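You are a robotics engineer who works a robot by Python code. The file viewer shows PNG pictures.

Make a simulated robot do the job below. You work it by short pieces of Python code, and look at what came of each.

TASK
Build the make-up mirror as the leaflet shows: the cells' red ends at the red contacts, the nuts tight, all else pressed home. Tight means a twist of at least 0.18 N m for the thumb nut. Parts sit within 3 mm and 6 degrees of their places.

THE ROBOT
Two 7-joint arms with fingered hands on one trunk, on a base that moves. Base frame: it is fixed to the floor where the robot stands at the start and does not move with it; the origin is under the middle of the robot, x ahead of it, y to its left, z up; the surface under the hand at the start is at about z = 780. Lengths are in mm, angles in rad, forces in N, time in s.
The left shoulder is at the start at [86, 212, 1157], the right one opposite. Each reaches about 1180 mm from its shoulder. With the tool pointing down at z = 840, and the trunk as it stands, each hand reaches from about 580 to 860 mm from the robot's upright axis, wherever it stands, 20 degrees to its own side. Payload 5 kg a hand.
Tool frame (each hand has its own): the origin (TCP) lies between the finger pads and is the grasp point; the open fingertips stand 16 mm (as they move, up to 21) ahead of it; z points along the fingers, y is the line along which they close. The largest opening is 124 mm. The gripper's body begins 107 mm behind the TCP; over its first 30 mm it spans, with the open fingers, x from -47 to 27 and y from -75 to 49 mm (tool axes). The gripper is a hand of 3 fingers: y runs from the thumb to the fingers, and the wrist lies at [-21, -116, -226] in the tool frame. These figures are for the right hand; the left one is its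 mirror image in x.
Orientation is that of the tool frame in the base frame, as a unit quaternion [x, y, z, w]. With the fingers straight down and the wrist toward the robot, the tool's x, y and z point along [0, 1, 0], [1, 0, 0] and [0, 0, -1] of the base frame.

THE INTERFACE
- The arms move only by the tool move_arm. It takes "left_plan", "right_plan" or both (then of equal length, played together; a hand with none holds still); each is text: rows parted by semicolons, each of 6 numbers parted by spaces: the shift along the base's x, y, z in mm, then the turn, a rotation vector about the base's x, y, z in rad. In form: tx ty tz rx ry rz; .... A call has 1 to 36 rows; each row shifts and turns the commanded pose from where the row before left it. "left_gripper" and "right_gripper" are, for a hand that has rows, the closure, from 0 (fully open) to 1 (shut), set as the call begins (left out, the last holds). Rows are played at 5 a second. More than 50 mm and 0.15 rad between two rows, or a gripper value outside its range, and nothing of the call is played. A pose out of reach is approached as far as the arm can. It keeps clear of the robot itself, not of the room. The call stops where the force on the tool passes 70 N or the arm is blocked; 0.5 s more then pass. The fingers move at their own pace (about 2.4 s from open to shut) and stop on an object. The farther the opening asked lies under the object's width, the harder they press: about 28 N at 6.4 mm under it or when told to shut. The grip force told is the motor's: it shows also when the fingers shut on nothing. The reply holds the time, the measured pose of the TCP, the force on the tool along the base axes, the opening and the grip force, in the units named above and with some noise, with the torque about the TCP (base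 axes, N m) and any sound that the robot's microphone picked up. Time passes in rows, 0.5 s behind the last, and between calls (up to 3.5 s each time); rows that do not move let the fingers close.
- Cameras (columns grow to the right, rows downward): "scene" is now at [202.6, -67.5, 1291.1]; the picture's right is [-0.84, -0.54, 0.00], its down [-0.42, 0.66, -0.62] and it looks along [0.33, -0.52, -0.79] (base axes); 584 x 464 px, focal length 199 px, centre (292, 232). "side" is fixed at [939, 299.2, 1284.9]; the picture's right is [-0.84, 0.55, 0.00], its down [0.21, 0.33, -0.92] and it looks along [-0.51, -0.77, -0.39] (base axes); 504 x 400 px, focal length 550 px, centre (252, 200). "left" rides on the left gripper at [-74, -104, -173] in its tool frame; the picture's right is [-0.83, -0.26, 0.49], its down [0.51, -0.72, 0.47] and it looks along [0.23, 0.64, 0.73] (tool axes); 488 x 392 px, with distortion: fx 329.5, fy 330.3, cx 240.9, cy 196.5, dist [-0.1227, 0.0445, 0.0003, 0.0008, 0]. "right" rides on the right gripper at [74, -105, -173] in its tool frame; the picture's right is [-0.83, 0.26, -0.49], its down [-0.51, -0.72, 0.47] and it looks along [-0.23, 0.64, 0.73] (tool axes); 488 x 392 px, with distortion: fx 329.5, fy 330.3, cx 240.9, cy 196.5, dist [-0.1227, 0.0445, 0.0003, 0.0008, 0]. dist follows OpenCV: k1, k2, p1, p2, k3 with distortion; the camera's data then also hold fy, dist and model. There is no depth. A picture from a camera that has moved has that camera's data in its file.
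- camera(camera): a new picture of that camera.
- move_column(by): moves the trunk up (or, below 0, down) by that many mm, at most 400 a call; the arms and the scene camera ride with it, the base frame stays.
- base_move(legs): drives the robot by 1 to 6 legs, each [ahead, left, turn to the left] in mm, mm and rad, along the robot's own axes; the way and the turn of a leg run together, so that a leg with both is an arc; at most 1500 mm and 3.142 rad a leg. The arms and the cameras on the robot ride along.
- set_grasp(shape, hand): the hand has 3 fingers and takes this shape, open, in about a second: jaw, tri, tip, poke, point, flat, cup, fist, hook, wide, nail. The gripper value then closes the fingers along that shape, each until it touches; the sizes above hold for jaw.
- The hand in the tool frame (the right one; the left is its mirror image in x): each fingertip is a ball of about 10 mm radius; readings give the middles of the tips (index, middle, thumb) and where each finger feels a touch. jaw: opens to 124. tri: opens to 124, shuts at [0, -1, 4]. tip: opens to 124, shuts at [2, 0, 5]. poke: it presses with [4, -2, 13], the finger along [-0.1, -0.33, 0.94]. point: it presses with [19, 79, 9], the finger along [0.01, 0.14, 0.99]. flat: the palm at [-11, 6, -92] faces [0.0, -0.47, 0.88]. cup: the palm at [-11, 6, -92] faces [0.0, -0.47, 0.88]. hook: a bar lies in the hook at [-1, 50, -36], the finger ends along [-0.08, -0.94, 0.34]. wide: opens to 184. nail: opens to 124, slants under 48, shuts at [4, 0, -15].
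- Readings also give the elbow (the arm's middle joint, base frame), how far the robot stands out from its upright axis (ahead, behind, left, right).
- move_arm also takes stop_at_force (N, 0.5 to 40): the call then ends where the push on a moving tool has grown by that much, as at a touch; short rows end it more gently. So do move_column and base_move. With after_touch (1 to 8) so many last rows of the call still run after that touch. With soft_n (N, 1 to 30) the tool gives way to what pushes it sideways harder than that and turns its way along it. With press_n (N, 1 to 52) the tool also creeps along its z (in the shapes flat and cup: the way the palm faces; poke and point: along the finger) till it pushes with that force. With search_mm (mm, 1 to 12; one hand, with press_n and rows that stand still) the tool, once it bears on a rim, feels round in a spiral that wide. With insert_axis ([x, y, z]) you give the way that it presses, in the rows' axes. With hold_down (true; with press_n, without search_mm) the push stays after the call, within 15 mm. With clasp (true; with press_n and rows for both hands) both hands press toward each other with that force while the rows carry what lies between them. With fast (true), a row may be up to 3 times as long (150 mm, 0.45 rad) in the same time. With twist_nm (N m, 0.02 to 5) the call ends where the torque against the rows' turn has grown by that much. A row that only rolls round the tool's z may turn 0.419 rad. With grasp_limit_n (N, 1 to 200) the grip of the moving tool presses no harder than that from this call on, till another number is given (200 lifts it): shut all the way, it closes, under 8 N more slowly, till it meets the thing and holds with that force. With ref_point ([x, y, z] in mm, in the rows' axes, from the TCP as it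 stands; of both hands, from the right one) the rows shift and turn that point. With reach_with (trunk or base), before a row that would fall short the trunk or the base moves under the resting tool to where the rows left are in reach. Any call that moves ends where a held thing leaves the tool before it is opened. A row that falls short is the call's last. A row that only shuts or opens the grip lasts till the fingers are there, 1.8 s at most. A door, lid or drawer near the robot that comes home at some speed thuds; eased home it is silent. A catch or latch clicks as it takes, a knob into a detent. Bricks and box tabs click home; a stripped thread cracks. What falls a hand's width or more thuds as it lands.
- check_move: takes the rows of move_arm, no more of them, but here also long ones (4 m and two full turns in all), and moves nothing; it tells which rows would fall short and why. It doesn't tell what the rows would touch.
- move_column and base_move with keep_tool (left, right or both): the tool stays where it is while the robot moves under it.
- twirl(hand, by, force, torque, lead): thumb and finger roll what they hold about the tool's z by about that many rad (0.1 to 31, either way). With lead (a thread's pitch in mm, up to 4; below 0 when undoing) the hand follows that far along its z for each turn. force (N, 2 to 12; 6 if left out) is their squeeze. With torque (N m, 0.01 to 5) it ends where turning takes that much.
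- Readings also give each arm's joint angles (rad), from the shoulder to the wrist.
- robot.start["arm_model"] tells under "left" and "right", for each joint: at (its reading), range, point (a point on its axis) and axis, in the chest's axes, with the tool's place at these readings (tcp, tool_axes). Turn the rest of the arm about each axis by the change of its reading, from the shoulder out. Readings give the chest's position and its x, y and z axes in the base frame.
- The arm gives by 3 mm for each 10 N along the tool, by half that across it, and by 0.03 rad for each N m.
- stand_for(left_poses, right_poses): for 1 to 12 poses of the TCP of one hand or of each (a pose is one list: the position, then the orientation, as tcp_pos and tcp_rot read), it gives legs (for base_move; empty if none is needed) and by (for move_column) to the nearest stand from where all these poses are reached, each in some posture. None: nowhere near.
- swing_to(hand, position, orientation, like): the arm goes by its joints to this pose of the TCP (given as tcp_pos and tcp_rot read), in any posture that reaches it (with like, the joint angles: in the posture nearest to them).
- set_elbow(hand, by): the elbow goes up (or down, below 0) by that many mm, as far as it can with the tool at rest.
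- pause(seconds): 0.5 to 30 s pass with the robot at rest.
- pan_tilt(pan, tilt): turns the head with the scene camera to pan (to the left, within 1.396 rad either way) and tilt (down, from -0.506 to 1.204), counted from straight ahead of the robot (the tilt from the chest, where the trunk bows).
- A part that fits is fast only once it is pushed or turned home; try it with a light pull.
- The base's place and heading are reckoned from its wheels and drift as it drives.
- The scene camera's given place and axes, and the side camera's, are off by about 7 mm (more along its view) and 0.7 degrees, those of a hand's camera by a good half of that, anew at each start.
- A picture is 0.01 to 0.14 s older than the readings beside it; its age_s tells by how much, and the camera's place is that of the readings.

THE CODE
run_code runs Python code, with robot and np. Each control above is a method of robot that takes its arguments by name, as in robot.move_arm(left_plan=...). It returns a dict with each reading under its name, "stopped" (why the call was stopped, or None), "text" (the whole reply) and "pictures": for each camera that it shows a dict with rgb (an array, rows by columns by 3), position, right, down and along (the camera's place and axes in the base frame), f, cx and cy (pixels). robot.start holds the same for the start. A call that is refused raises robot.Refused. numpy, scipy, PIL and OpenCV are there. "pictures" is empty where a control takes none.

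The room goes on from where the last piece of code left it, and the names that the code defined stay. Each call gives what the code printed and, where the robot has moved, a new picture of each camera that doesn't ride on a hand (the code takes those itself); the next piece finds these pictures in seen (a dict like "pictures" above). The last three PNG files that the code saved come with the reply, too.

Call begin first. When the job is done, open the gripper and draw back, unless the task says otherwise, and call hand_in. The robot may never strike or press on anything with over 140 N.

Request:
begin()

```text
The code runs in /workdir/runs/start0.
clock: 0.0
left_tcp_pos: [691.0, -54.6, 1092.4]
left_tcp_rot: [0.707, 0.707, 0.0, 0.0]
left_ft_force: [-1.0, 0.4, -0.3]
left_moment: [0.06, 0.0, -0.01]
left_grip_width: 123.6
left_grip_force: 0.2
left_shape: jaw
left_fingertips: [[-8.9, 70.8, 4.2], [15.2, 72.0, 5.2], [0.0, -71.4, 1.8]]
left_joint angles: [1.939, 0.337, -0.977, 1.967, 0.864, -2.011, 1.218]
left_elbow: [540.4, 341.3, 1086.5]
right_tcp_pos: [451.1, -647.6, 1095.6]
right_tcp_rot: [0.708, 0.707, 0.001, 0.0]
right_ft_force: [-1.0, -0.8, 0.6]
right_moment: [-0.03, 0.0, 0.0]
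right_grip_width: 123.7
right_grip_force: 0.0
right_shape: jaw
right_fingertips: [[9.1, 70.7, 4.2], [-15.7, 71.8, 5.2], [-0.7, -71.7, 1.8]]
right_joint angles: [0.258, 1.129, 1.14, 2.033, 1.403, -1.801, 0.058]
right_elbow: [45.4, -659.6, 983.6]
trunk travel left (down, up): [-350.0, 213.0]
robot x, y, heading: [-1.8, 1.9, -0.001]
stands out: [787.0, 284.0, 427.0, 756.0]
chest position: [69.9, -0.4, 1168.4]
chest axes: [[0.8428, 0.0, -0.5382], [0.0, 1.0, 0.0], [0.5382, 0.0, 0.8428]]
head pan, tilt: [-1.0, 0.906]
at 0 s; pictures: scene, side
```

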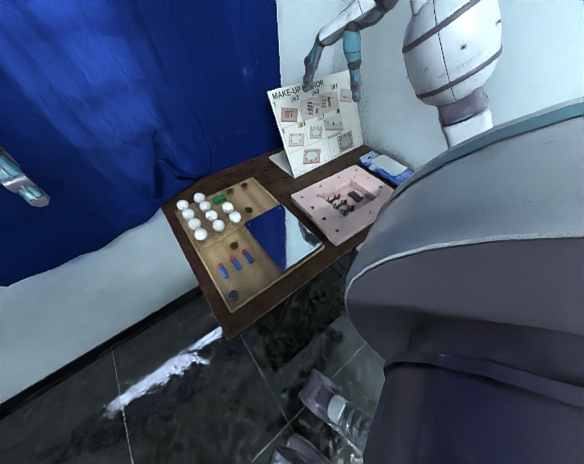

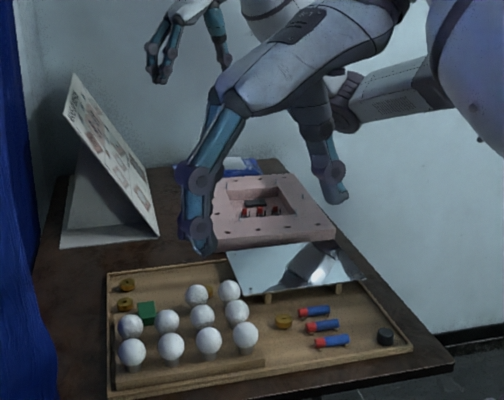

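```python
import numpy as np, cv2, os
from PIL import Image
print(robot.start.keys())
print(robot.start['arm_model'])
def save(img,name,scale=2,crop=None):
    if crop is not None:
        x0,y0,x1,y1=crop; img=img[y0:y1,x0:x1]
    im=cv2.resize(img,None,fx=scale,fy=scale,interpolation=cv2.INTER_CUBIC)
    Image.fromarray(im).save(name)
r=robot.camera(camera='right')
print(r.keys()); print({k:(v if k!='rgb' else v.shape) for k,v in r['pictures']['right'].items()})
pr=r['pictures']['right']
pl=robot.camera(camera='left')['pictures']['left']
save(pr['rgb'],'r.png');save(pl['rgb'],'l.png')
ps=robot.camera(camera='scene')['pictures']['scene']
save(ps['rgb'],'s.png',4,(150,60,430,350))
```

```text
dict_keys(['stopped', 'text', 'clock', 'left_tcp_pos', 'left_tcp_rot', 'left_ft_force', 'left_moment', 'left_grip_width', 'left_grip_force', 'left_shape', 'left_fingertips', 'left_joint angles', 'left_elbow', 'right_tcp_pos', 'right_tcp_rot', 'right_ft_force', 'right_moment', 'right_grip_width', 'right_grip_force', 'right_shape', 'right_fingertips', 'right_joint angles', 'right_elbow', 'trunk travel left (down, up)', 'robot x, y, heading', 'stands out', 'chest position', 'chest axes', 'head pan, tilt', 'pictures', 'arm_model'])
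{'left': {'at': [1.93854, 0.33702, -0.97721, 1.96646, 0.86359, -2.0101, 1.21789], 'range': [[-1.15192, 2.96706], [-0.40143, 2.56563], [-2.56563, 2.56563], [0.03491, 2.51327], [-2.86234, 2.86234], [-2.00713, 2.00713], [-3.00197, 3.00197]], 'point': [[20.0, 127.9, 0.0], [20.0, 211.7, 0.0], [146.4, 259.2, 48.7], [443.2, 341.8, 184.6], [432.4, 221.9, 266.9], [345.6, -33.1, 399.5], [397.1, -33.1, 380.3]], 'axis': [[0.0, -1.0, 0.0], [-0.3596, 0.0, 0.9331], [-0.8806, -0.3306, -0.3393], [0.4706, -0.5279, -0.707], [0.2889, 0.8493, -0.4418], [-0.3279, -0.3457, -0.8792], [-0.9369, -0.0002, 0.3495]], 'slides': [False, False, False, False, False, False, False], 'tcp': [564.5, -54.4, 271.7], 'tool_axes': [[-0.0002, 1.0, -0.0001], [0.843, 0.0002, 0.5379], [0.5379, 0.0, -0.843]]}, 'right': {'at': [0.25831, 1.1287, 1.139, 2.03331, 1.40377, -1.80101, 0.05707], 'range': [[-1.15192, 2.96706], [-0.40143, 2.56563], [-2.56563, 2.56563], [0.03491, 2.51327], [-2.86234, 2.86234], [-2.00713, 2.00713], [-3.00197, 3.00197]], 'point': [[20.0, -128.0, 0.0], [20.0, -211.7, 0.0], [35.7, -341.5, -59.4], [79.3, -658.1, -165.6], [103.7, -685.5, -24.5], [141.4, -668.8, 273.0], [192.9, -668.8, 253.8]], 'axis': [[0.0, -1.0, 0.0], [-0.9668, 0.0, -0.2555], [0.1093, -0.9038, -0.4137], [-0.9747, -0.1791, 0.1337], [0.1257, 0.0556, 0.9905], [0.0201, -0.9984, 0.0535], [0.937, 0.0002, -0.3493]], 'slides': [False, False, False, False, False, False, False], 'tcp': [360.3, -647.4, 145.2], 'tool_axes': [[-0.0002, 1.0, 0.0], [0.8429, 0.0001, 0.5381], [0.5381, 0.0001, -0.8429]]}}
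dict_keys(['stopped', 'text', 'taken', 'pictures'])
{'position': array([ 347.7, -573.7, 1269.9]), 'right': array([ 0.2626, -0.83  ,  0.492 ]), 'down': array([-0.7211, -0.5076, -0.4715]), 'along': array([ 0.6411, -0.231 , -0.7319]), 'f': 329.5, 'cx': 240.9, 'cy': 196.5, 'fy': 330.3, 'dist': array([-0.1227,  0.0445,  0.0003,  0.0008,  0.    ]), 'model': 'radial', 'age_s': 0.046, 'rgb': (392, 488, 3)}
at 0 s; pictures: r.png, l.png, s.png
```

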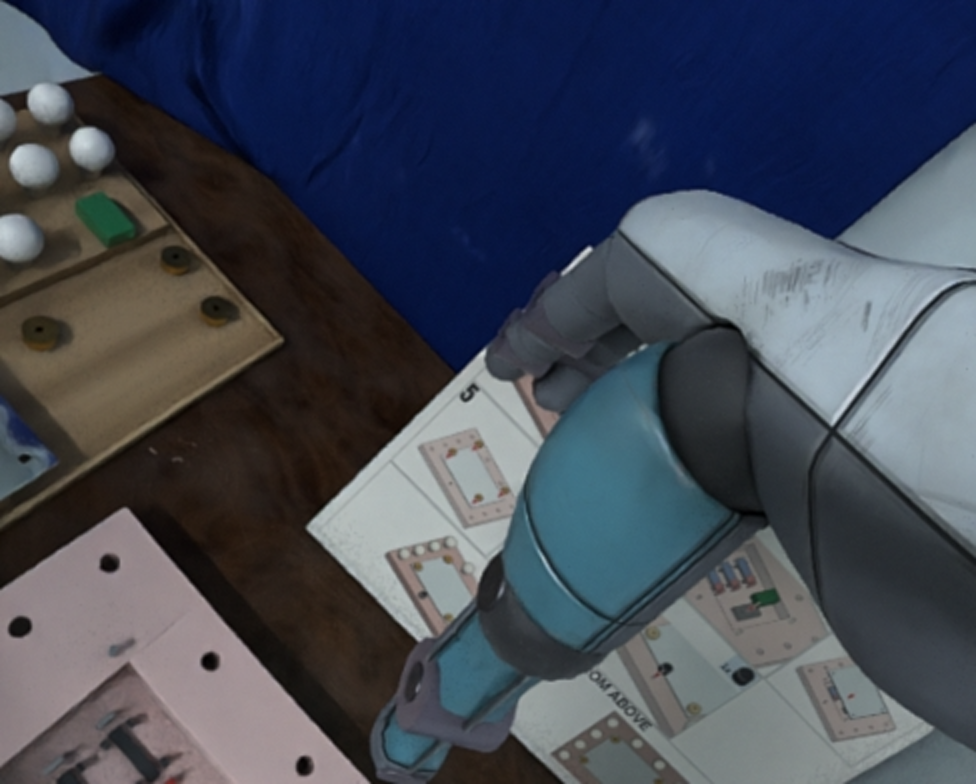

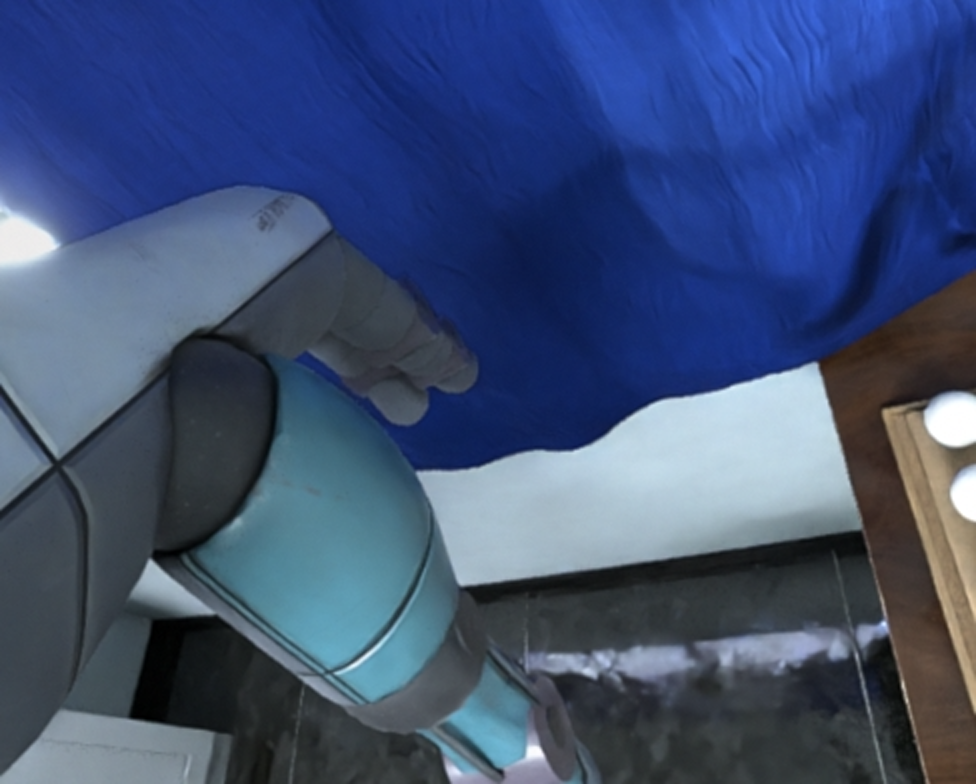

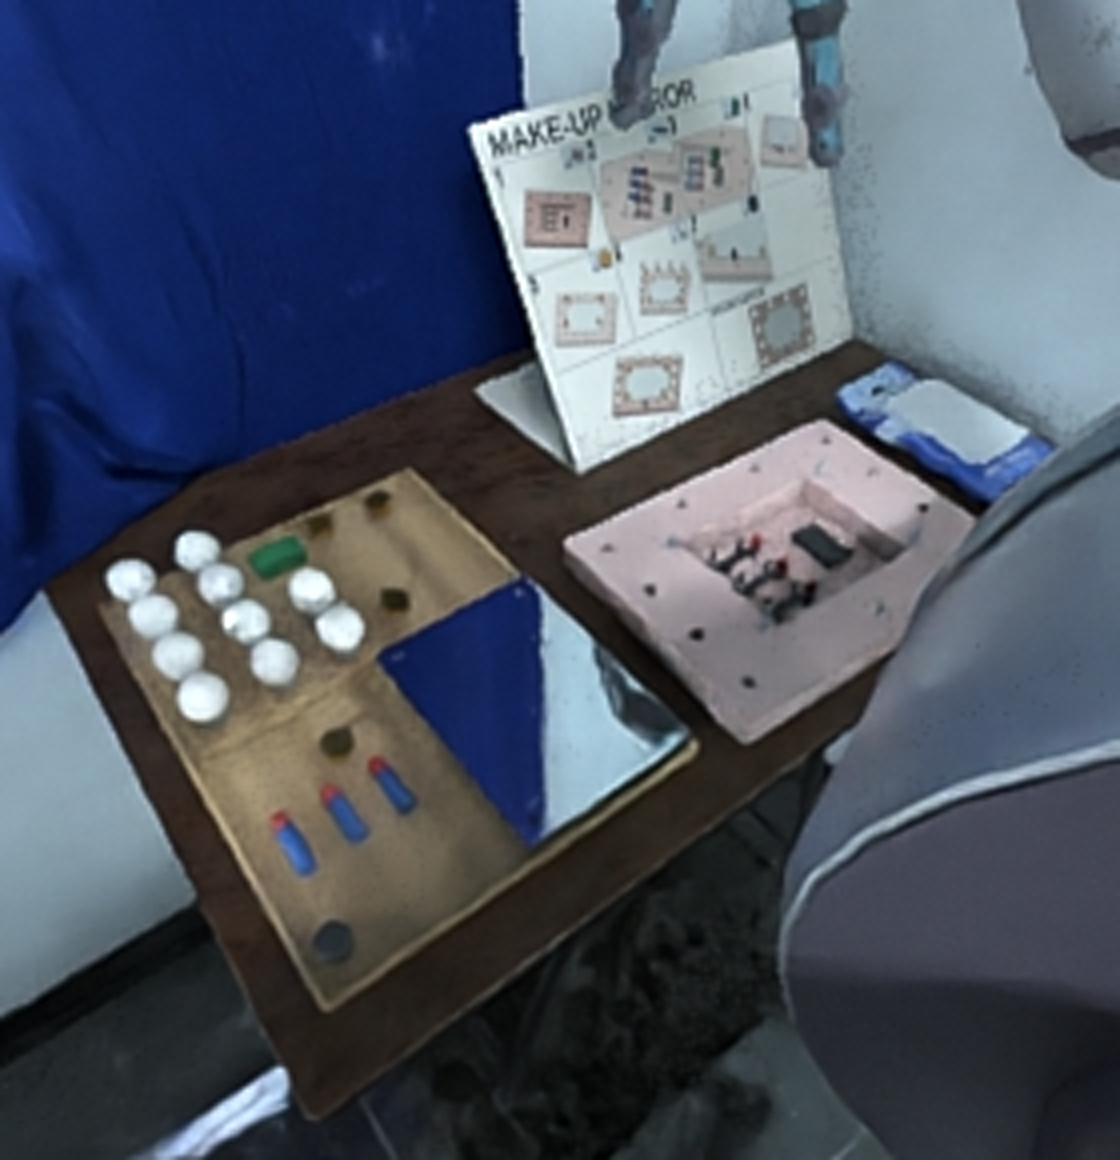

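```python
from scipy.spatial.transform import Rotation as Rot
np.set_printoptions(precision=3,suppress=True,linewidth=160)
def Kof(p):
    return np.array([[p['f'],0,p['cx']],[0,p.get('fy',p['f']),p['cy']],[0,0,1.]]), np.array(p.get('dist',np.zeros(5)),float)
def ray(p,u,v):
    K,d=Kof(p)
    x,y=cv2.undistortPointsIter(np.array([[[u,v]]],float),K,d,None,None,(cv2.TERM_CRITERIA_COUNT|cv2.TERM_CRITERIA_EPS,50,1e-9))[0,0]
    dd=x*np.array(p['right'])+y*np.array(p['down'])+np.array(p['along'])
    return np.array(p['position'],float),dd/np.linalg.norm(dd)
def onz(p,u,v,z):
    o,d=ray(p,u,v); return o+d*(z-o[2])/d[2]
def proj(p,P):
    P=np.atleast_2d(np.array(P,float)); K,d=Kof(p)
    Q=(P-np.array(p['position']))@np.array([p['right'],p['down'],p['along']]).T
    uv,_=cv2.projectPoints(Q,np.zeros(3),np.zeros(3),K,d)
    return uv[:,0]
def tri(obs):
    A=np.zeros((3,3));b=np.zeros(3)
    for p,u,v in obs:
        o,d=ray(p,u,v);M=np.eye(3)-np.outer(d,d);A+=M;b+=M@o
    X=np.linalg.solve(A,b)
    return X,[proj(p,X)[0]-[u,v] for p,u,v in obs]
S=lambda x,y:(150+x/4,60+y/4)
for n,(x,y,z) in dict(tabFL=(310,1118,780),tabBL=(48,585,780),tabBR=(858,340,780),trayFL=(325,1008,790),trayFR=(697,748,790),trayBR=(410,467,790),hBL=(565,540,810),hBR=(820,420,810),hFL=(745,722,810),lefL=(580,470,780),lefR=(855,340,780),knob=(333,940,795),green=(277,555,800),bulb=(203,697,830),cell=(345,812,790)).items():
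    print(n,onz(ps,*S(x,y),z))
pside=robot.camera(camera='side')['pictures']['side']
save(pside['rgb'],'side.png',3,(0,60,470,400))
```

```text
tabFL [374.247 -61.489 780.   ]
tabBL [ 879.58  -250.125  780.   ]
tabBR [  411.572 -1059.414   780.   ]
trayFL [ 405.449 -110.345  790.   ]
trayFR [ 301.422 -402.093  790.   ]
trayBR [ 704.761 -552.255  790.   ]
hBL [ 499.245 -525.446  810.   ]
hBR [ 376.237 -824.907  810.   ]
hFL [ 278.023 -428.695  810.   ]
lefL [ 563.083 -653.131  780.   ]
lefR [  414.701 -1057.41    780.   ]
knob [ 428.221 -143.495  795.   ]
green [ 712.96  -378.125  800.   ]
bulb [ 616.928 -221.117  830.   ]
cell [ 487.574 -217.894  790.   ]
at 0 s; pictures: side.png
```

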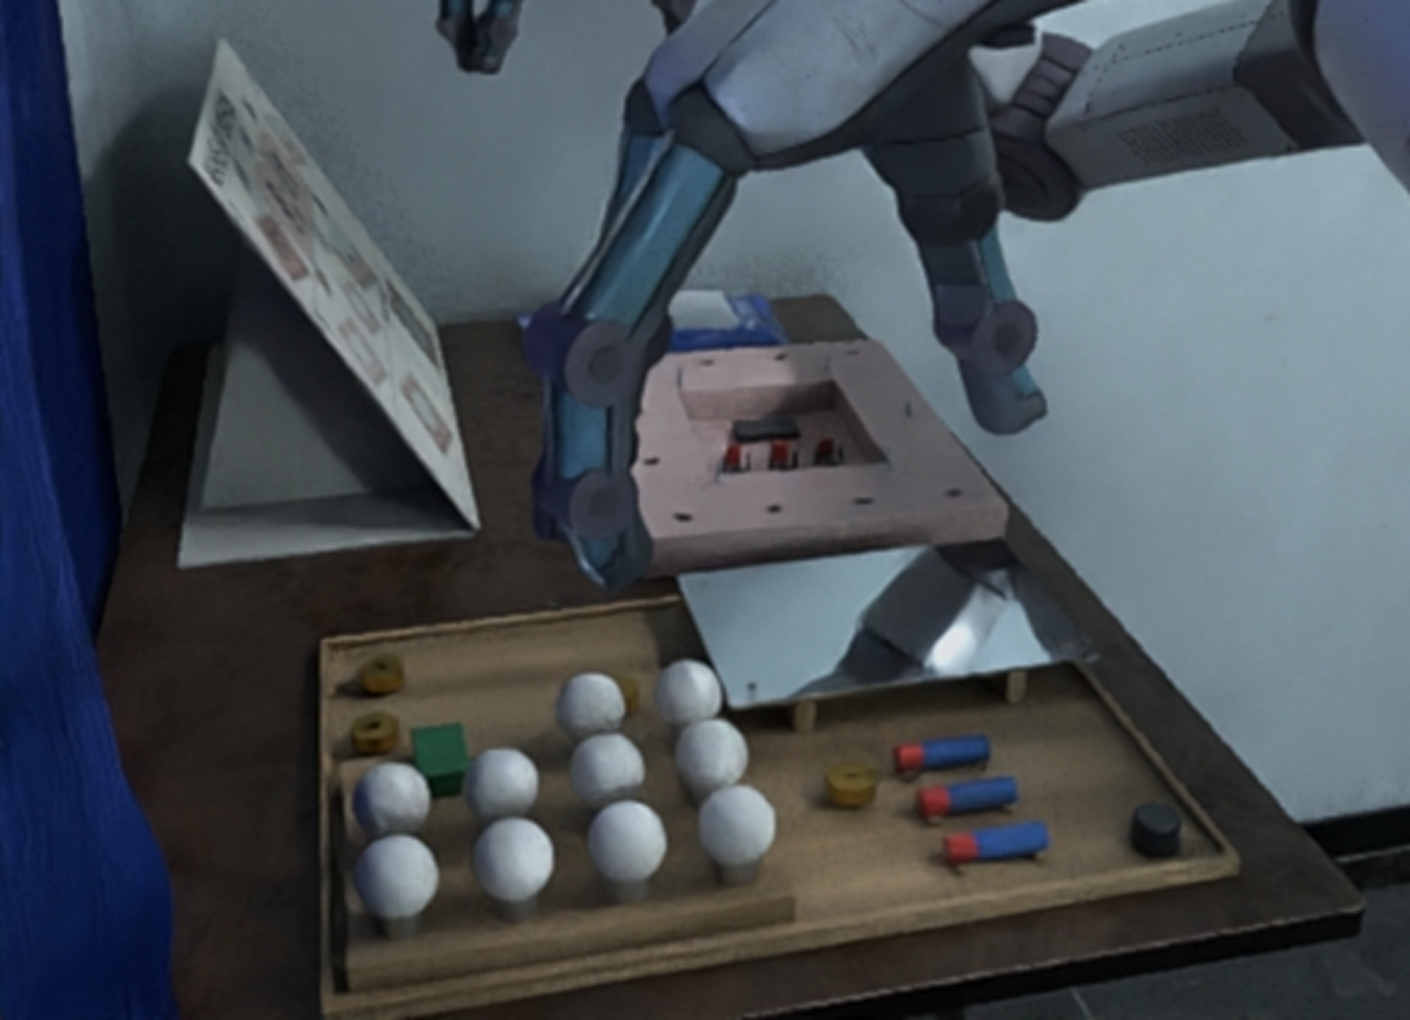

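```python
D=lambda x,y:(x/3,60+y/3)
for n,a,b in [('TL',(470,122),(190,160)),('TR',(797,40),(222,40)),('BL',(580,470),(478,527)),('BR',(855,340),(440,325)),('hFL',(745,722),(1005,505)),('tabFL',(310,1110),(1362,905)),('trayBR',(410,467),(320,640))]:
    print(n,tri([(ps,*S(*a)),(pside,*D(*b))]))
ST={'r':robot.start}
def upd(r):
    if 'right_tcp_pos' in r: ST['r']=r
    return r
def pose(h='right'):
    r=ST['r']; return np.array(r[h+'_tcp_pos'],float),Rot.from_quat(r[h+'_tcp_rot'])
def brief(r,h='right'):
    print('t',r.get('clock'),'pos',np.array(r[h+'_tcp_pos']),'F',np.array(r[h+'_ft_force']),'M',np.array(r[h+'_moment']),'w',r[h+'_grip_width'],'gf',r[h+'_grip_force'],'stop',r['stopped'])
def rows2s(rows): return '; '.join(' '.join('%.4f'%x for x in row) for row in rows)
def mkrows(dp,rv,step=40,astep=0.13,n=None):
    if n is None: n=max(1,int(np.ceil(max(np.linalg.norm(dp)/step,np.linalg.norm(rv)/astep))))
    return [list(np.array(dp)/n)+list(np.array(rv)/n)]*n
def mv(rows,h='right',g=None,quiet=False,**kw):
    a={h+'_plan':rows2s(rows)}
    if g is not None: a[h+'_gripper']=g
    r=upd(robot.move_arm(**a,**kw))
    if not quiet: brief(r,h)
    return r
def delta(P,R,h):
    p,q=pose(h)
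    return (np.zeros(3) if P is None else np.array(P,float)-p),(np.zeros(3) if R is None else (R*q.inv()).as_rotvec())
def chk(P,R=None,h='right'):
    dp,rv=delta(P,R,h)
    r=robot.check_move(**{h+'_plan':rows2s(mkrows(dp,rv,100,0.4))}); print(r['text']); return r
def go(P,R=None,h='right',g=None,step=40,astep=0.13,quiet=False,**kw):
    dp,rv=delta(P,R,h)
    rows=mkrows(dp,rv,step,astep)
    while rows:
        r=mv(rows[:36],h,g,quiet,**kw); rows=rows[36:]
        if r['stopped']: break
    return r
def cam(c='right'): return robot.camera(camera=c)['pictures'][c]
R0=Rot.from_matrix(np.array([[0,1,0],[1,0,0],[0,0,-1.]]).T)
def Rdown(deg): return Rot.from_euler('z',deg,degrees=True)*R0
print(robot.camera(camera='right')['text'])
```

```text
TL (array([ 693.515, -681.378, 1053.302]), [array([0.044, 1.987]), array([-1.004, -3.028])])
TR (array([  559.633, -1061.074,  1053.206]), [array([-0.196,  1.203]), array([-0.433, -1.617])])
BL (array([ 551.001, -632.999,  791.835]), [array([-0.088,  1.164]), array([-1.158, -1.92 ])])
BR (array([  407.727, -1027.308,   790.402]), [array([-0.196,  1.057]), array([-0.72 , -1.589])])
hFL (array([ 275.287, -418.32 ,  819.512]), [array([-0.081,  0.962]), array([-1.016, -1.016])])
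tabFL (array([373.099, -60.883, 786.073]), [array([-0.508,  2.054]), array([-2.994, -1.336])])
trayBR (array([ 693.239, -539.811,  796.654]), [array([-0.032,  1.186]), array([-1.372, -2.223])])
taken
at 0 s; pictures: none, as the robot has not moved
```

```python
p0,q0=pose()
CAMR=dict(pos=q0.inv().apply(pr['position']-p0),right=q0.inv().apply(pr['right']),down=q0.inv().apply(pr['down']),along=q0.inv().apply(pr['along']))
print(CAMR)
def simcam(P,R):
    d=dict(pr); d.pop('rgb')
    d['position']=np.array(P)+R.apply(CAMR['pos'])
    for k in('right','down','along'): d[k]=R.apply(CAMR[k])
    return d
LF=np.array([[693.5,-681,1050],[559.6,-1061,1050],[407.7,-1027,786],[551,-633,788]])
for P,R in [((330,-760,980),Rdown(-15)),((330,-800,960),Rdown(-25)),((300,-820,950),Rdown(-30)),((340,-830,930),Rdown(-30))]:
    print(P,proj(simcam(P,R),LF).round().tolist()); chk(P,R)
```

```text
{'pos': array([  74.   , -103.258, -174.342]), 'right': array([-0.829,  0.264, -0.493]), 'down': array([-0.509, -0.721,  0.47 ]), 'along': array([-0.231,  0.64 ,  0.732])}
(330, -760, 980) [[226.0, -91.0], [477.0, 130.0], [333.0, 296.0], [96.0, 131.0]]
every row is in reach
right fingertips at the last pose, as now bent (base frame): [[401.0, -769.0, 977.0], [396.0, -794.0, 976.0], [261.0, -741.0, 979.0]]
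(330, -800, 960) [[131.0, -186.0], [443.0, 69.0], [311.0, 261.0], [26.0, 117.0]]
every row is in reach
right fingertips at the last pose, as now bent (base frame): [[398.0, -822.0, 957.0], [389.0, -845.0, 956.0], [265.0, -769.0, 959.0]]
(300, -820, 950) [[53.0, -292.0], [413.0, 23.0], [294.0, 226.0], [-12.0, 94.0]]
every row is in reach
right fingertips at the last pose, as now bent (base frame): [[366.0, -848.0, 947.0], [354.0, -870.0, 946.0], [238.0, -784.0, 949.0]]
(340, -830, 930) [[15.0, -386.0], [439.0, 28.0], [304.0, 247.0], [-32.0, 107.0]]
every row is in reach
right fingertips at the last pose, as now bent (base frame): [[406.0, -857.0, 927.0], [395.0, -880.0, 926.0], [278.0, -794.0, 929.0]]
at 0 s; pictures: scene, side
```

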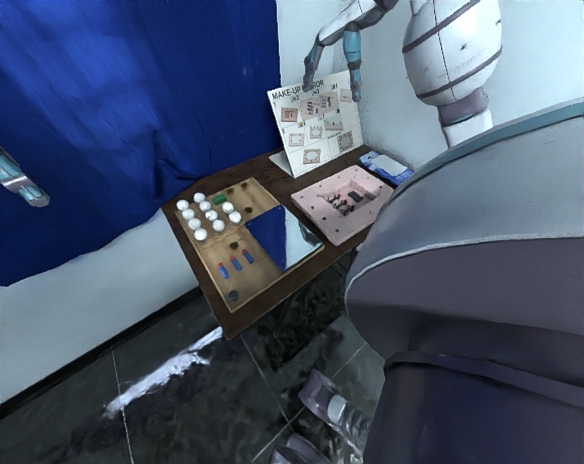

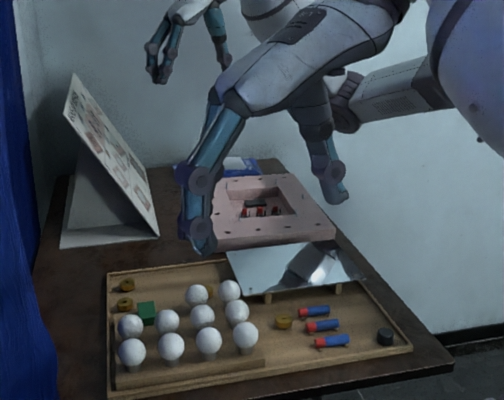

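```python
def Rp(yaw,pitch=0,roll=0):
    # pitch>0 swings the fingers forward (along heading), roll about heading
    return Rot.from_euler('z',yaw,degrees=True)*Rot.from_euler('x',roll,degrees=True)*Rot.from_euler('y',-pitch,degrees=True)*R0
print(proj(simcam((350,-780,990),Rp(-25,8)),LF).round().tolist())
r=go((350,-780,990),Rp(-25,8))
print(r['text'])
p1=cam(); save(p1['rgb'],'r.png',3)
```

```text
[[137.0, -76.0], [409.0, 121.0], [300.0, 300.0], [25.0, 172.0]]
t 1.6 pos [ 349.7 -779.5  991.4] F [ 0.5  0.1 -0.3] M [-0.04  0.    0.02] w 123.7 gf 0.0 stop None
clock: 1.6
left_tcp_pos: [691.4, -54.3, 1092.3]
left_tcp_rot: [0.707, 0.707, 0.0, 0.0]
left_ft_force: [0.4, -0.2, -0.3]
left_moment: [0.01, -0.01, -0.03]
left_grip_width: 123.6
left_grip_force: 0.0
left_shape: jaw
left_fingertips: [[-8.9, 70.8, 4.2], [15.2, 72.0, 5.2], [0.0, -71.4, 1.8]]
left_joint angles: [1.937, 0.337, -0.977, 1.967, 0.864, -2.009, 1.218]
left_elbow: [540.4, 341.3, 1086.5]
right_tcp_pos: [349.7, -779.5, 991.4]
right_tcp_rot: [0.842, 0.536, 0.036, 0.056]
right_ft_force: [0.5, 0.1, -0.3]
right_moment: [-0.04, 0.0, 0.02]
right_grip_width: 123.7
right_grip_force: 0.0
right_shape: jaw
right_fingertips: [[9.1, 70.7, 4.2], [-15.7, 71.8, 5.2], [-0.7, -71.7, 1.8]]
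right_joint angles: [0.127, 0.787, 1.361, 2.046, 1.068, -1.672, -0.024]
right_elbow: [-39.2, -573.2, 870.4]
right joints allow a turn about the tool's z of: [1.92, -2.443]
trunk travel left (down, up): [-350.0, 213.0]
robot x, y, heading: [-1.8, 1.9, -0.001]
stands out: [787.0, 284.0, 428.0, 842.0]
chest position: [70.2, -0.1, 1168.7]
chest axes: [[0.8429, 0.0, -0.5381], [-0.0001, 1.0, -0.0002], [0.5381, 0.0002, 0.8429]]
head pan, tilt: [-1.0, 0.906]
at 2 s; pictures: scene, side, r.png
```

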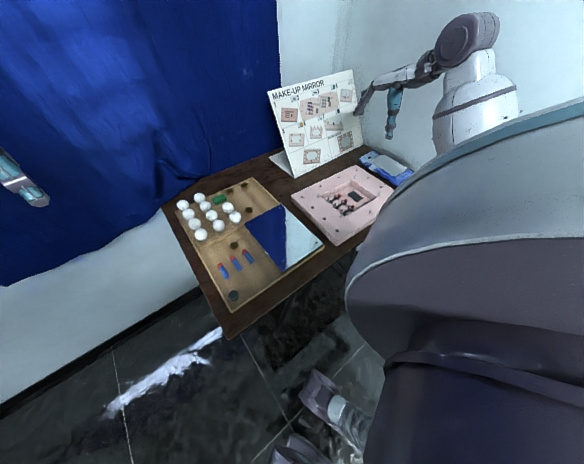

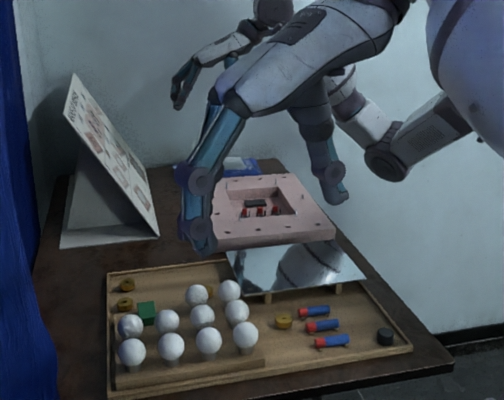

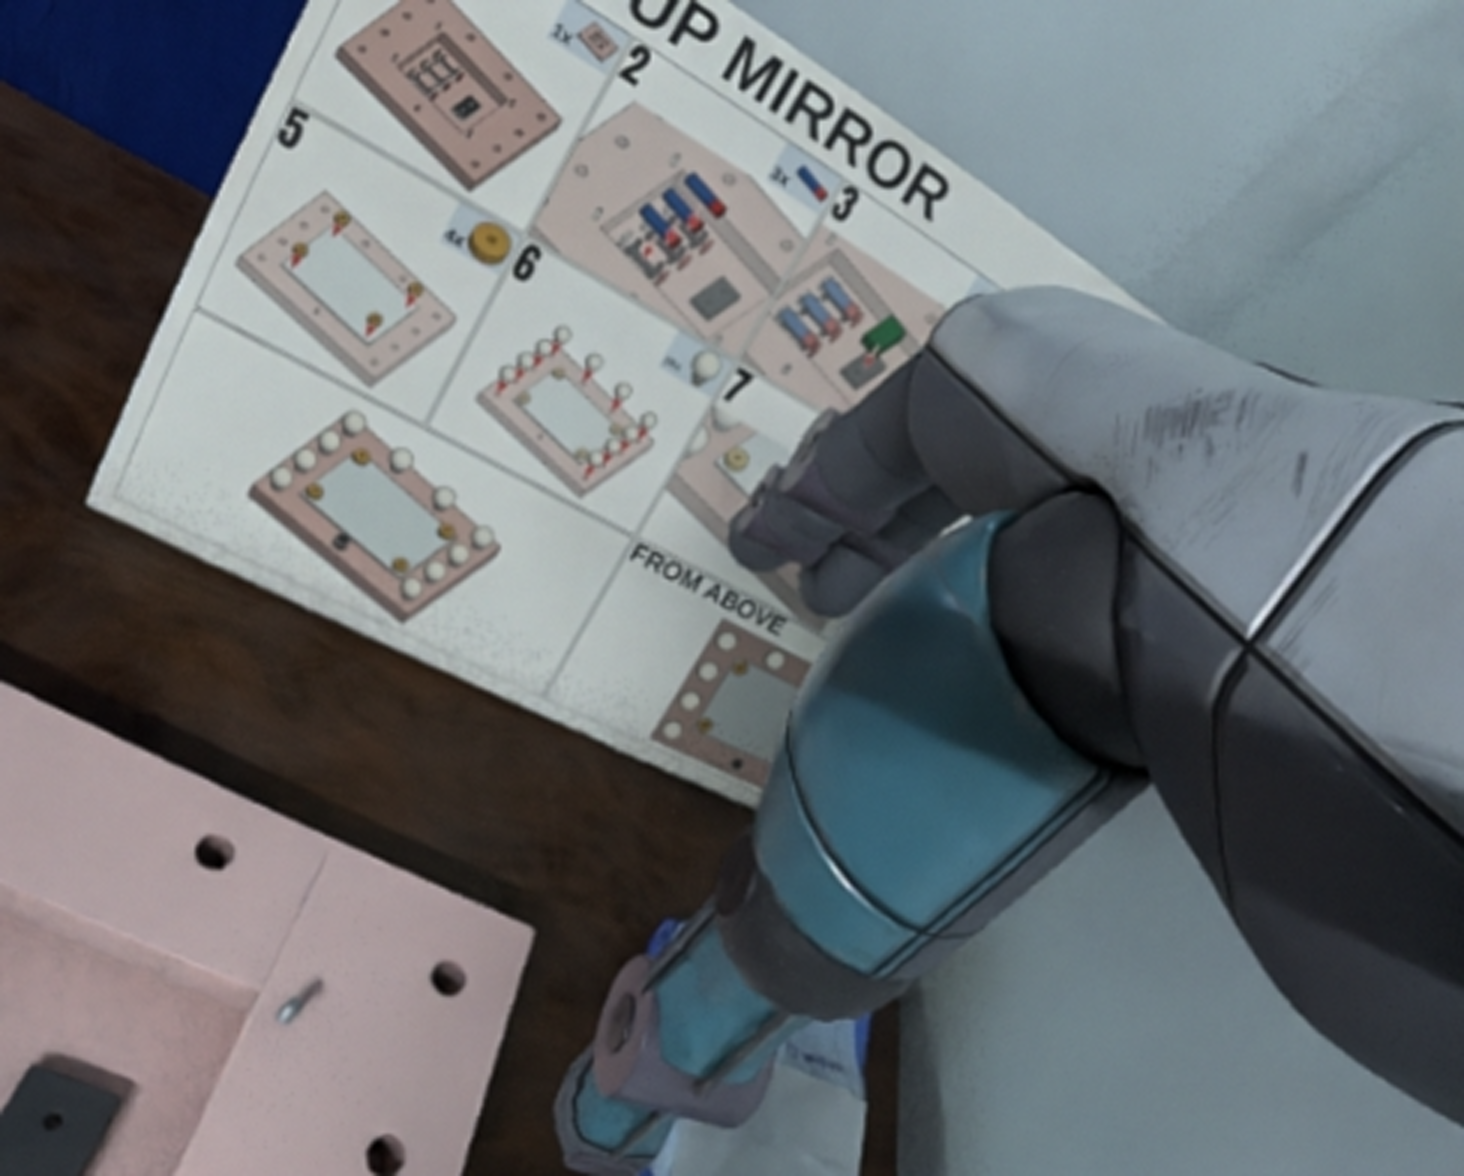

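```python
def rect(p,o,ex,ey,w,h,s=3):
    # image of the plane o + a*ex + b*ey, a in [0,w], b in [0,h], s px/mm
    a,b=np.meshgrid(np.arange(int(w*s))/s,np.arange(int(h*s))/s)
    P=np.array(o)+a[...,None]*np.array(ex)+b[...,None]*np.array(ey)
    Q=(P-np.array(p['position']))@np.array([p['right'],p['down'],p['along']]).T
    x=Q[...,0]/Q[...,2];y=Q[...,1]/Q[...,2];K,d=Kof(p)
    r2=x*x+y*y;k=1+d[0]*r2+d[1]*r2*r2
    xd=x*k+2*d[2]*x*y+d[3]*(r2+2*x*x); yd=y*k+d[2]*(r2+2*y*y)+2*d[3]*x*y
    U=(K[0,0]*xd+K[0,2]).astype(np.float32);V=(K[1,1]*yd+K[1,2]).astype(np.float32)
    U[Q[...,2]<1]=-10
    return cv2.remap(p['rgb'],U,V,cv2.INTER_CUBIC)
def nrm(a): a=np.array(a,float); return a/np.linalg.norm(a)
lex=nrm(LF[1]-LF[0]);ley=nrm(LF[3]-LF[0])
def leaf(p,name): Image.fromarray(rect(p,LF[0]-10*lex-10*ley,lex,ley,440,330,3.3)).save(name)
r=go((380,-870,960),Rp(-35,12)); print(r['right_elbow'])
p2=cam(); leaf(p2,'a.png')
r=go((390,-870,1020),Rp(-38,15)); print(r['right_elbow'])
p3=cam(); leaf(p3,'b.png')
leaf(p1,'c.png')
```

```text
t 2.7 pos [ 380.3 -870.6  959.4] F [0.3 0.1 0.8] M [ 0.03 -0.01  0.01] w 123.8 gf 0.0 stop None
[-22.8, -582.4, 872.0]
t 3.6 pos [ 393.  -868.8 1021.3] F [ 0.   1.  -0.1] M [ 0.03  0.04 -0.05] w 123.8 gf 0.1 stop None
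[-3.5, -599.7, 890.0]
at 4 s; pictures: scene, side, a.png, b.png, c.png
```

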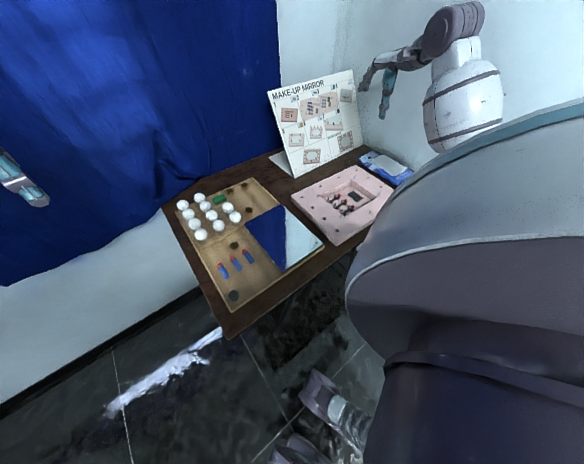

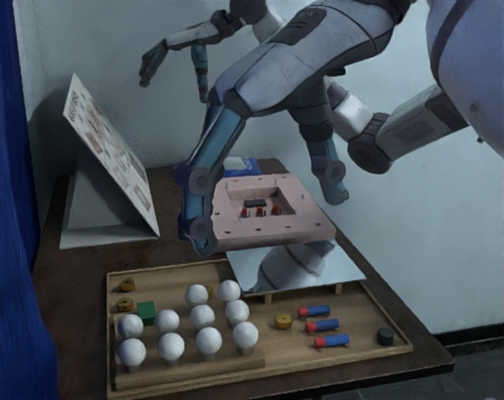

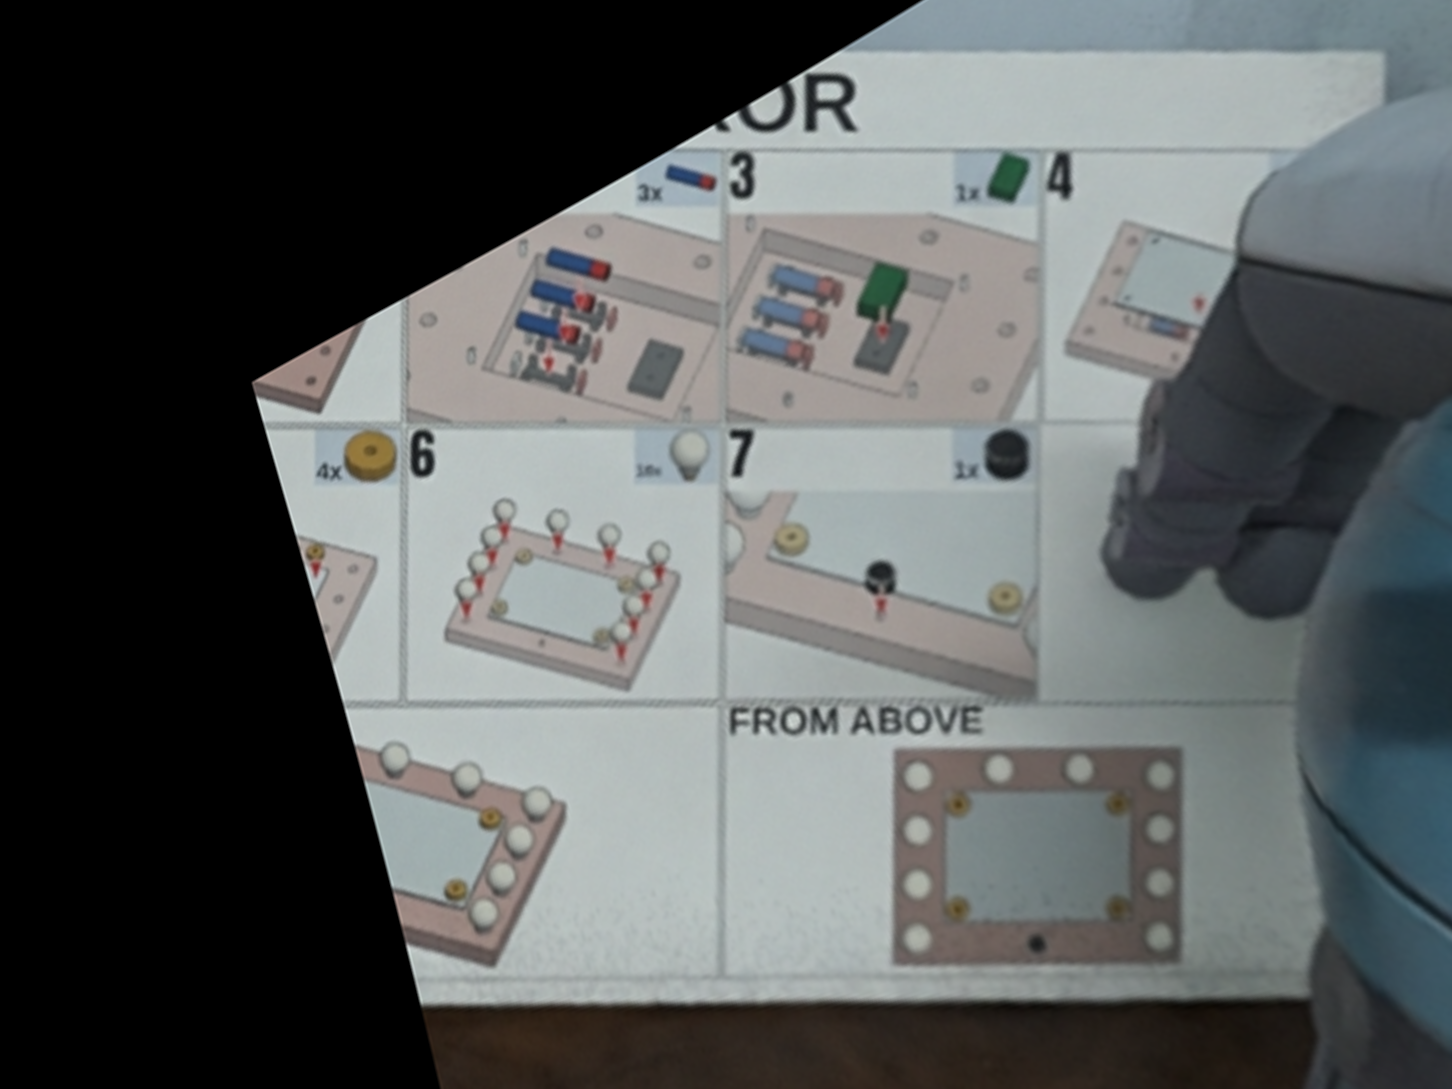

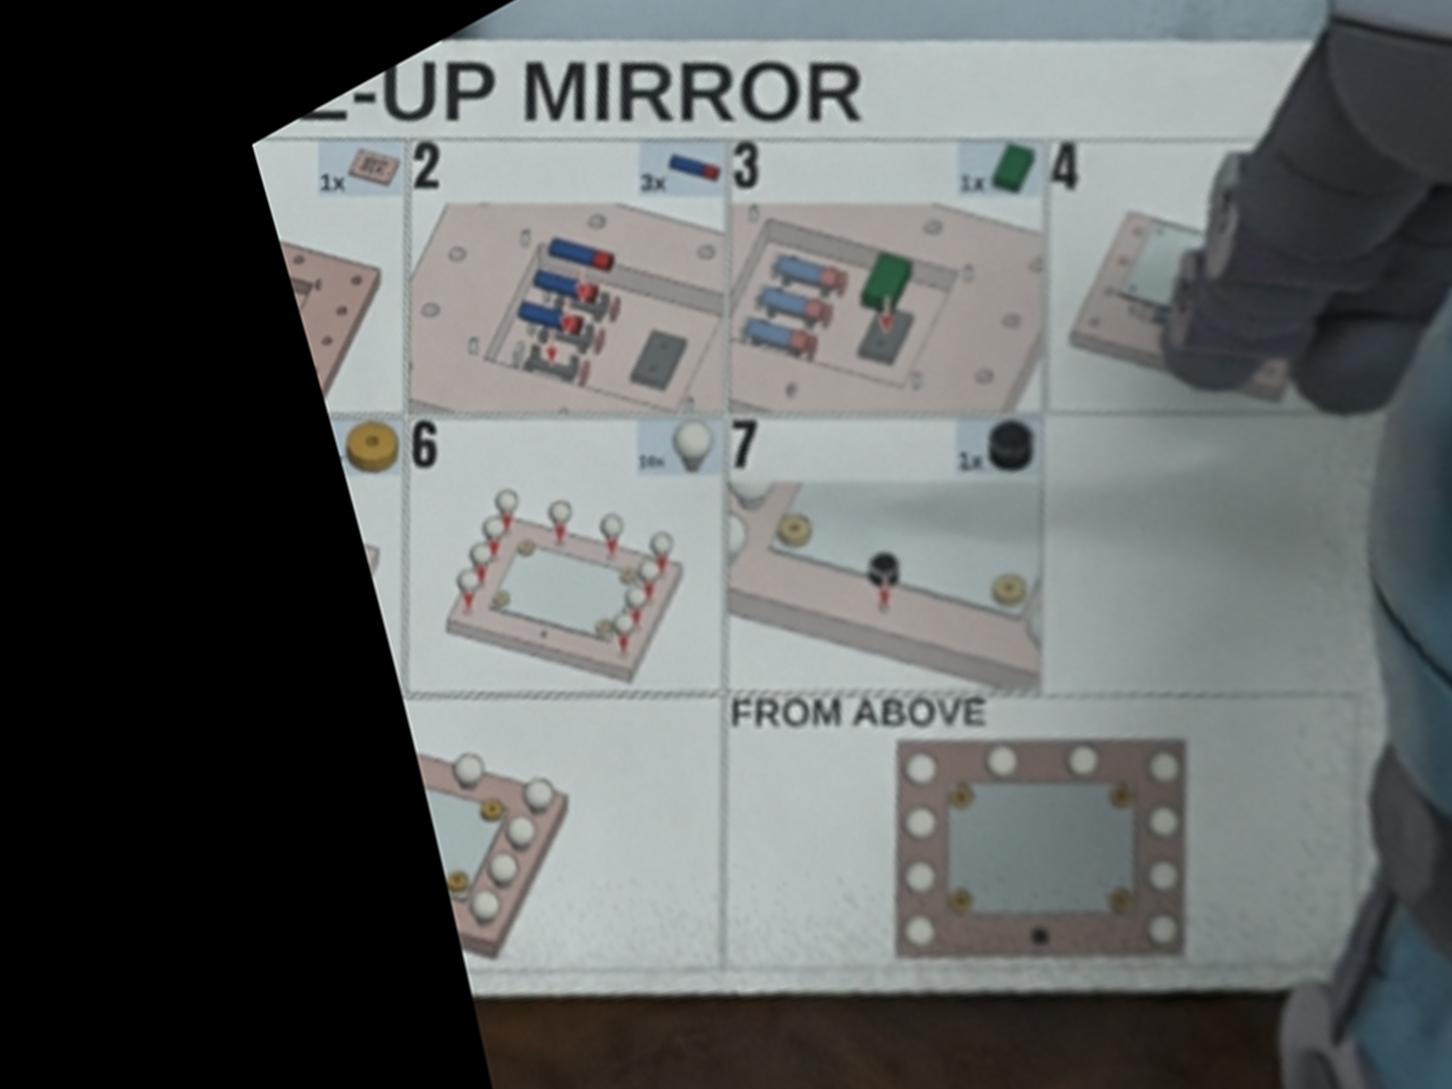

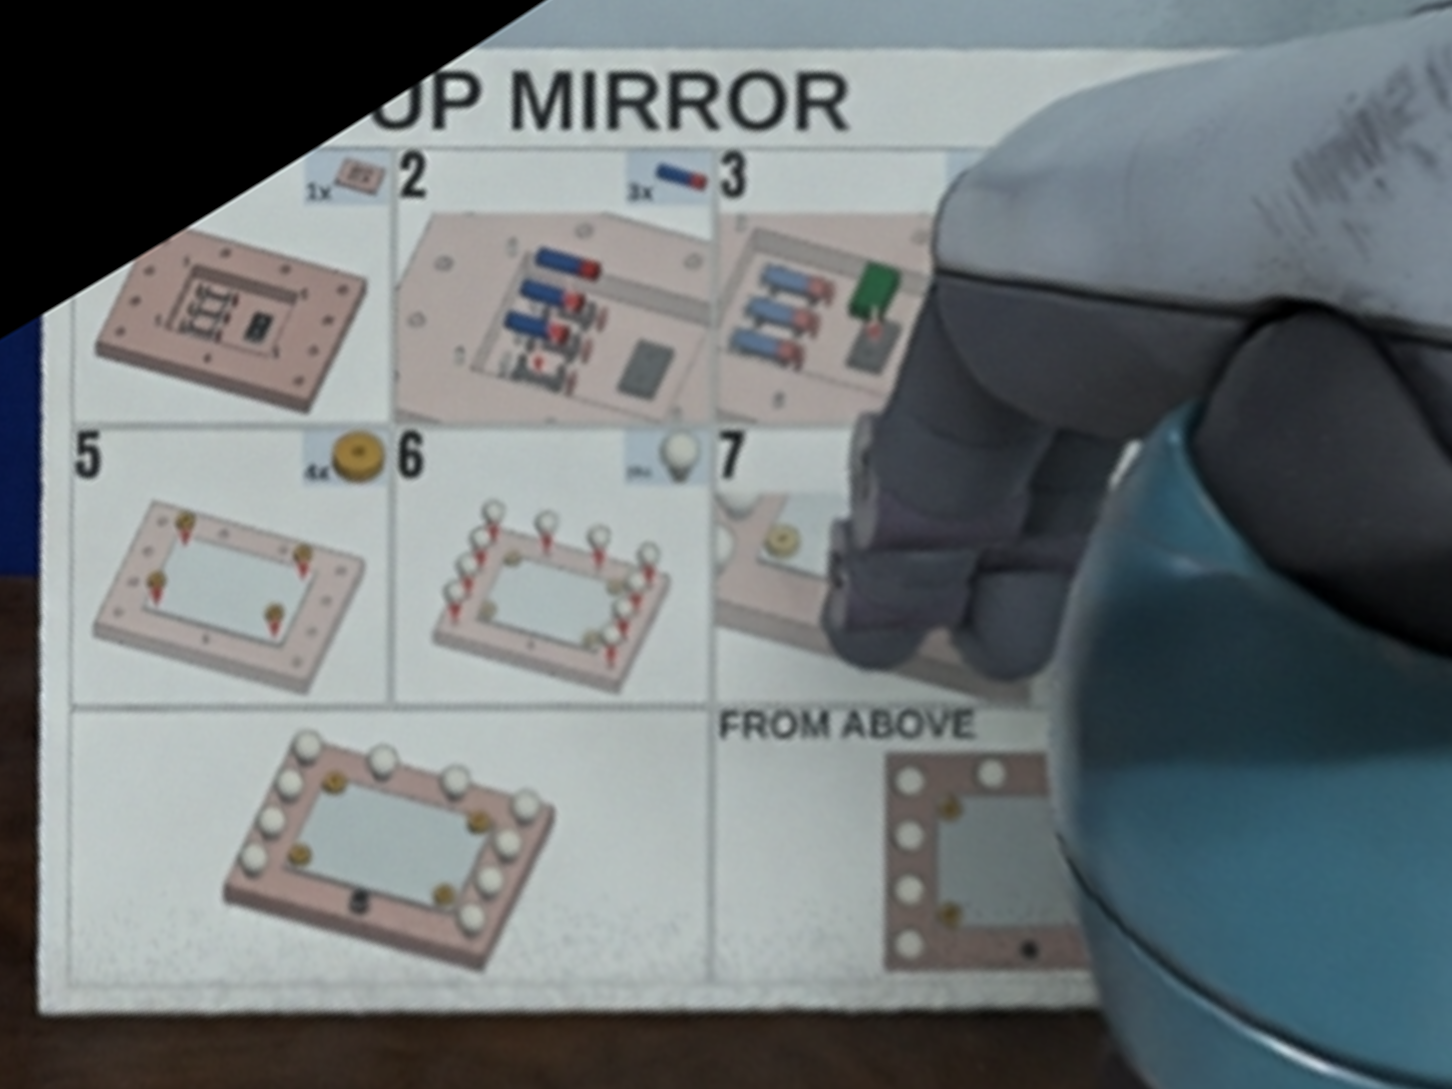

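```python
VW={}
def snap(name,c='right'):
    p=cam(c); p['tcp']=pose(c)[0]; p['R']=pose(c)[1]; VW[name]=p; return p
r=go((390,-885,945),Rp(-45,20)); print(r['right_elbow'])
p4=cam(); leaf(p4,'a.png')
r=go((330,-760,990),Rp(-25,0))
r=go((330,-700,930),Rp(-20,0)); print(r['text'])
save(snap('h1')['rgb'],'b.png',3)
```

```text
t 4.4 pos [ 388.7 -884.4  944.6] F [0.2 0.2 0.7] M [0.   0.03 0.  ] w 123.8 gf 0.2 stop None
[-22.5, -551.7, 835.2]
t 5.6 pos [ 326.6 -759.8  988.7] F [ 0.   0.  -0.2] M [ 0.   -0.03  0.03] w 123.8 gf 0.0 stop None
t 6.7 pos [ 331.1 -701.8  930. ] F [ 0.2 -0.3  0.6] M [ 0.03  0.01 -0.01] w 123.8 gf 0.0 stop None
clock: 6.7
left_tcp_pos: [691.1, -54.7, 1092.5]
left_tcp_rot: [0.707, 0.707, 0.0, 0.0]
left_ft_force: [0.5, -0.4, 0.2]
left_moment: [0.02, -0.01, -0.03]
left_grip_width: 123.6
left_grip_force: 0.2
left_shape: jaw
left_fingertips: [[-8.9, 70.8, 4.2], [15.2, 72.0, 5.2], [0.0, -71.4, 1.8]]
left_joint angles: [1.939, 0.337, -0.977, 1.967, 0.864, -2.011, 1.218]
left_elbow: [541.6, 340.9, 1084.6]
right_tcp_pos: [331.1, -701.8, 930.0]
right_tcp_rot: [0.819, 0.574, 0.001, -0.002]
right_ft_force: [0.2, -0.3, 0.6]
right_moment: [0.03, 0.01, -0.01]
right_grip_width: 123.8
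right_grip_force: 0.0
right_shape: jaw
right_fingertips: [[9.1, 70.7, 4.2], [-15.7, 71.8, 5.2], [-0.7, -71.7, 1.8]]
right_joint angles: [0.031, 0.7, 1.302, 2.185, 1.117, -1.709, 0.012]
right_elbow: [-79.5, -548.1, 857.2]
right joints allow a turn about the tool's z of: [1.745, -2.618]
trunk travel left (down, up): [-350.0, 213.0]
robot x, y, heading: [-1.8, 1.9, -0.001]
stands out: [787.0, 285.0, 427.0, 760.0]
chest position: [68.7, -0.1, 1167.4]
chest axes: [[0.8425, 0.0001, -0.5387], [0.0, 1.0, 0.0], [0.5387, 0.0, 0.8425]]
head pan, tilt: [-1.0, 0.906]
at 7 s; pictures: scene, side, a.png, b.png
```

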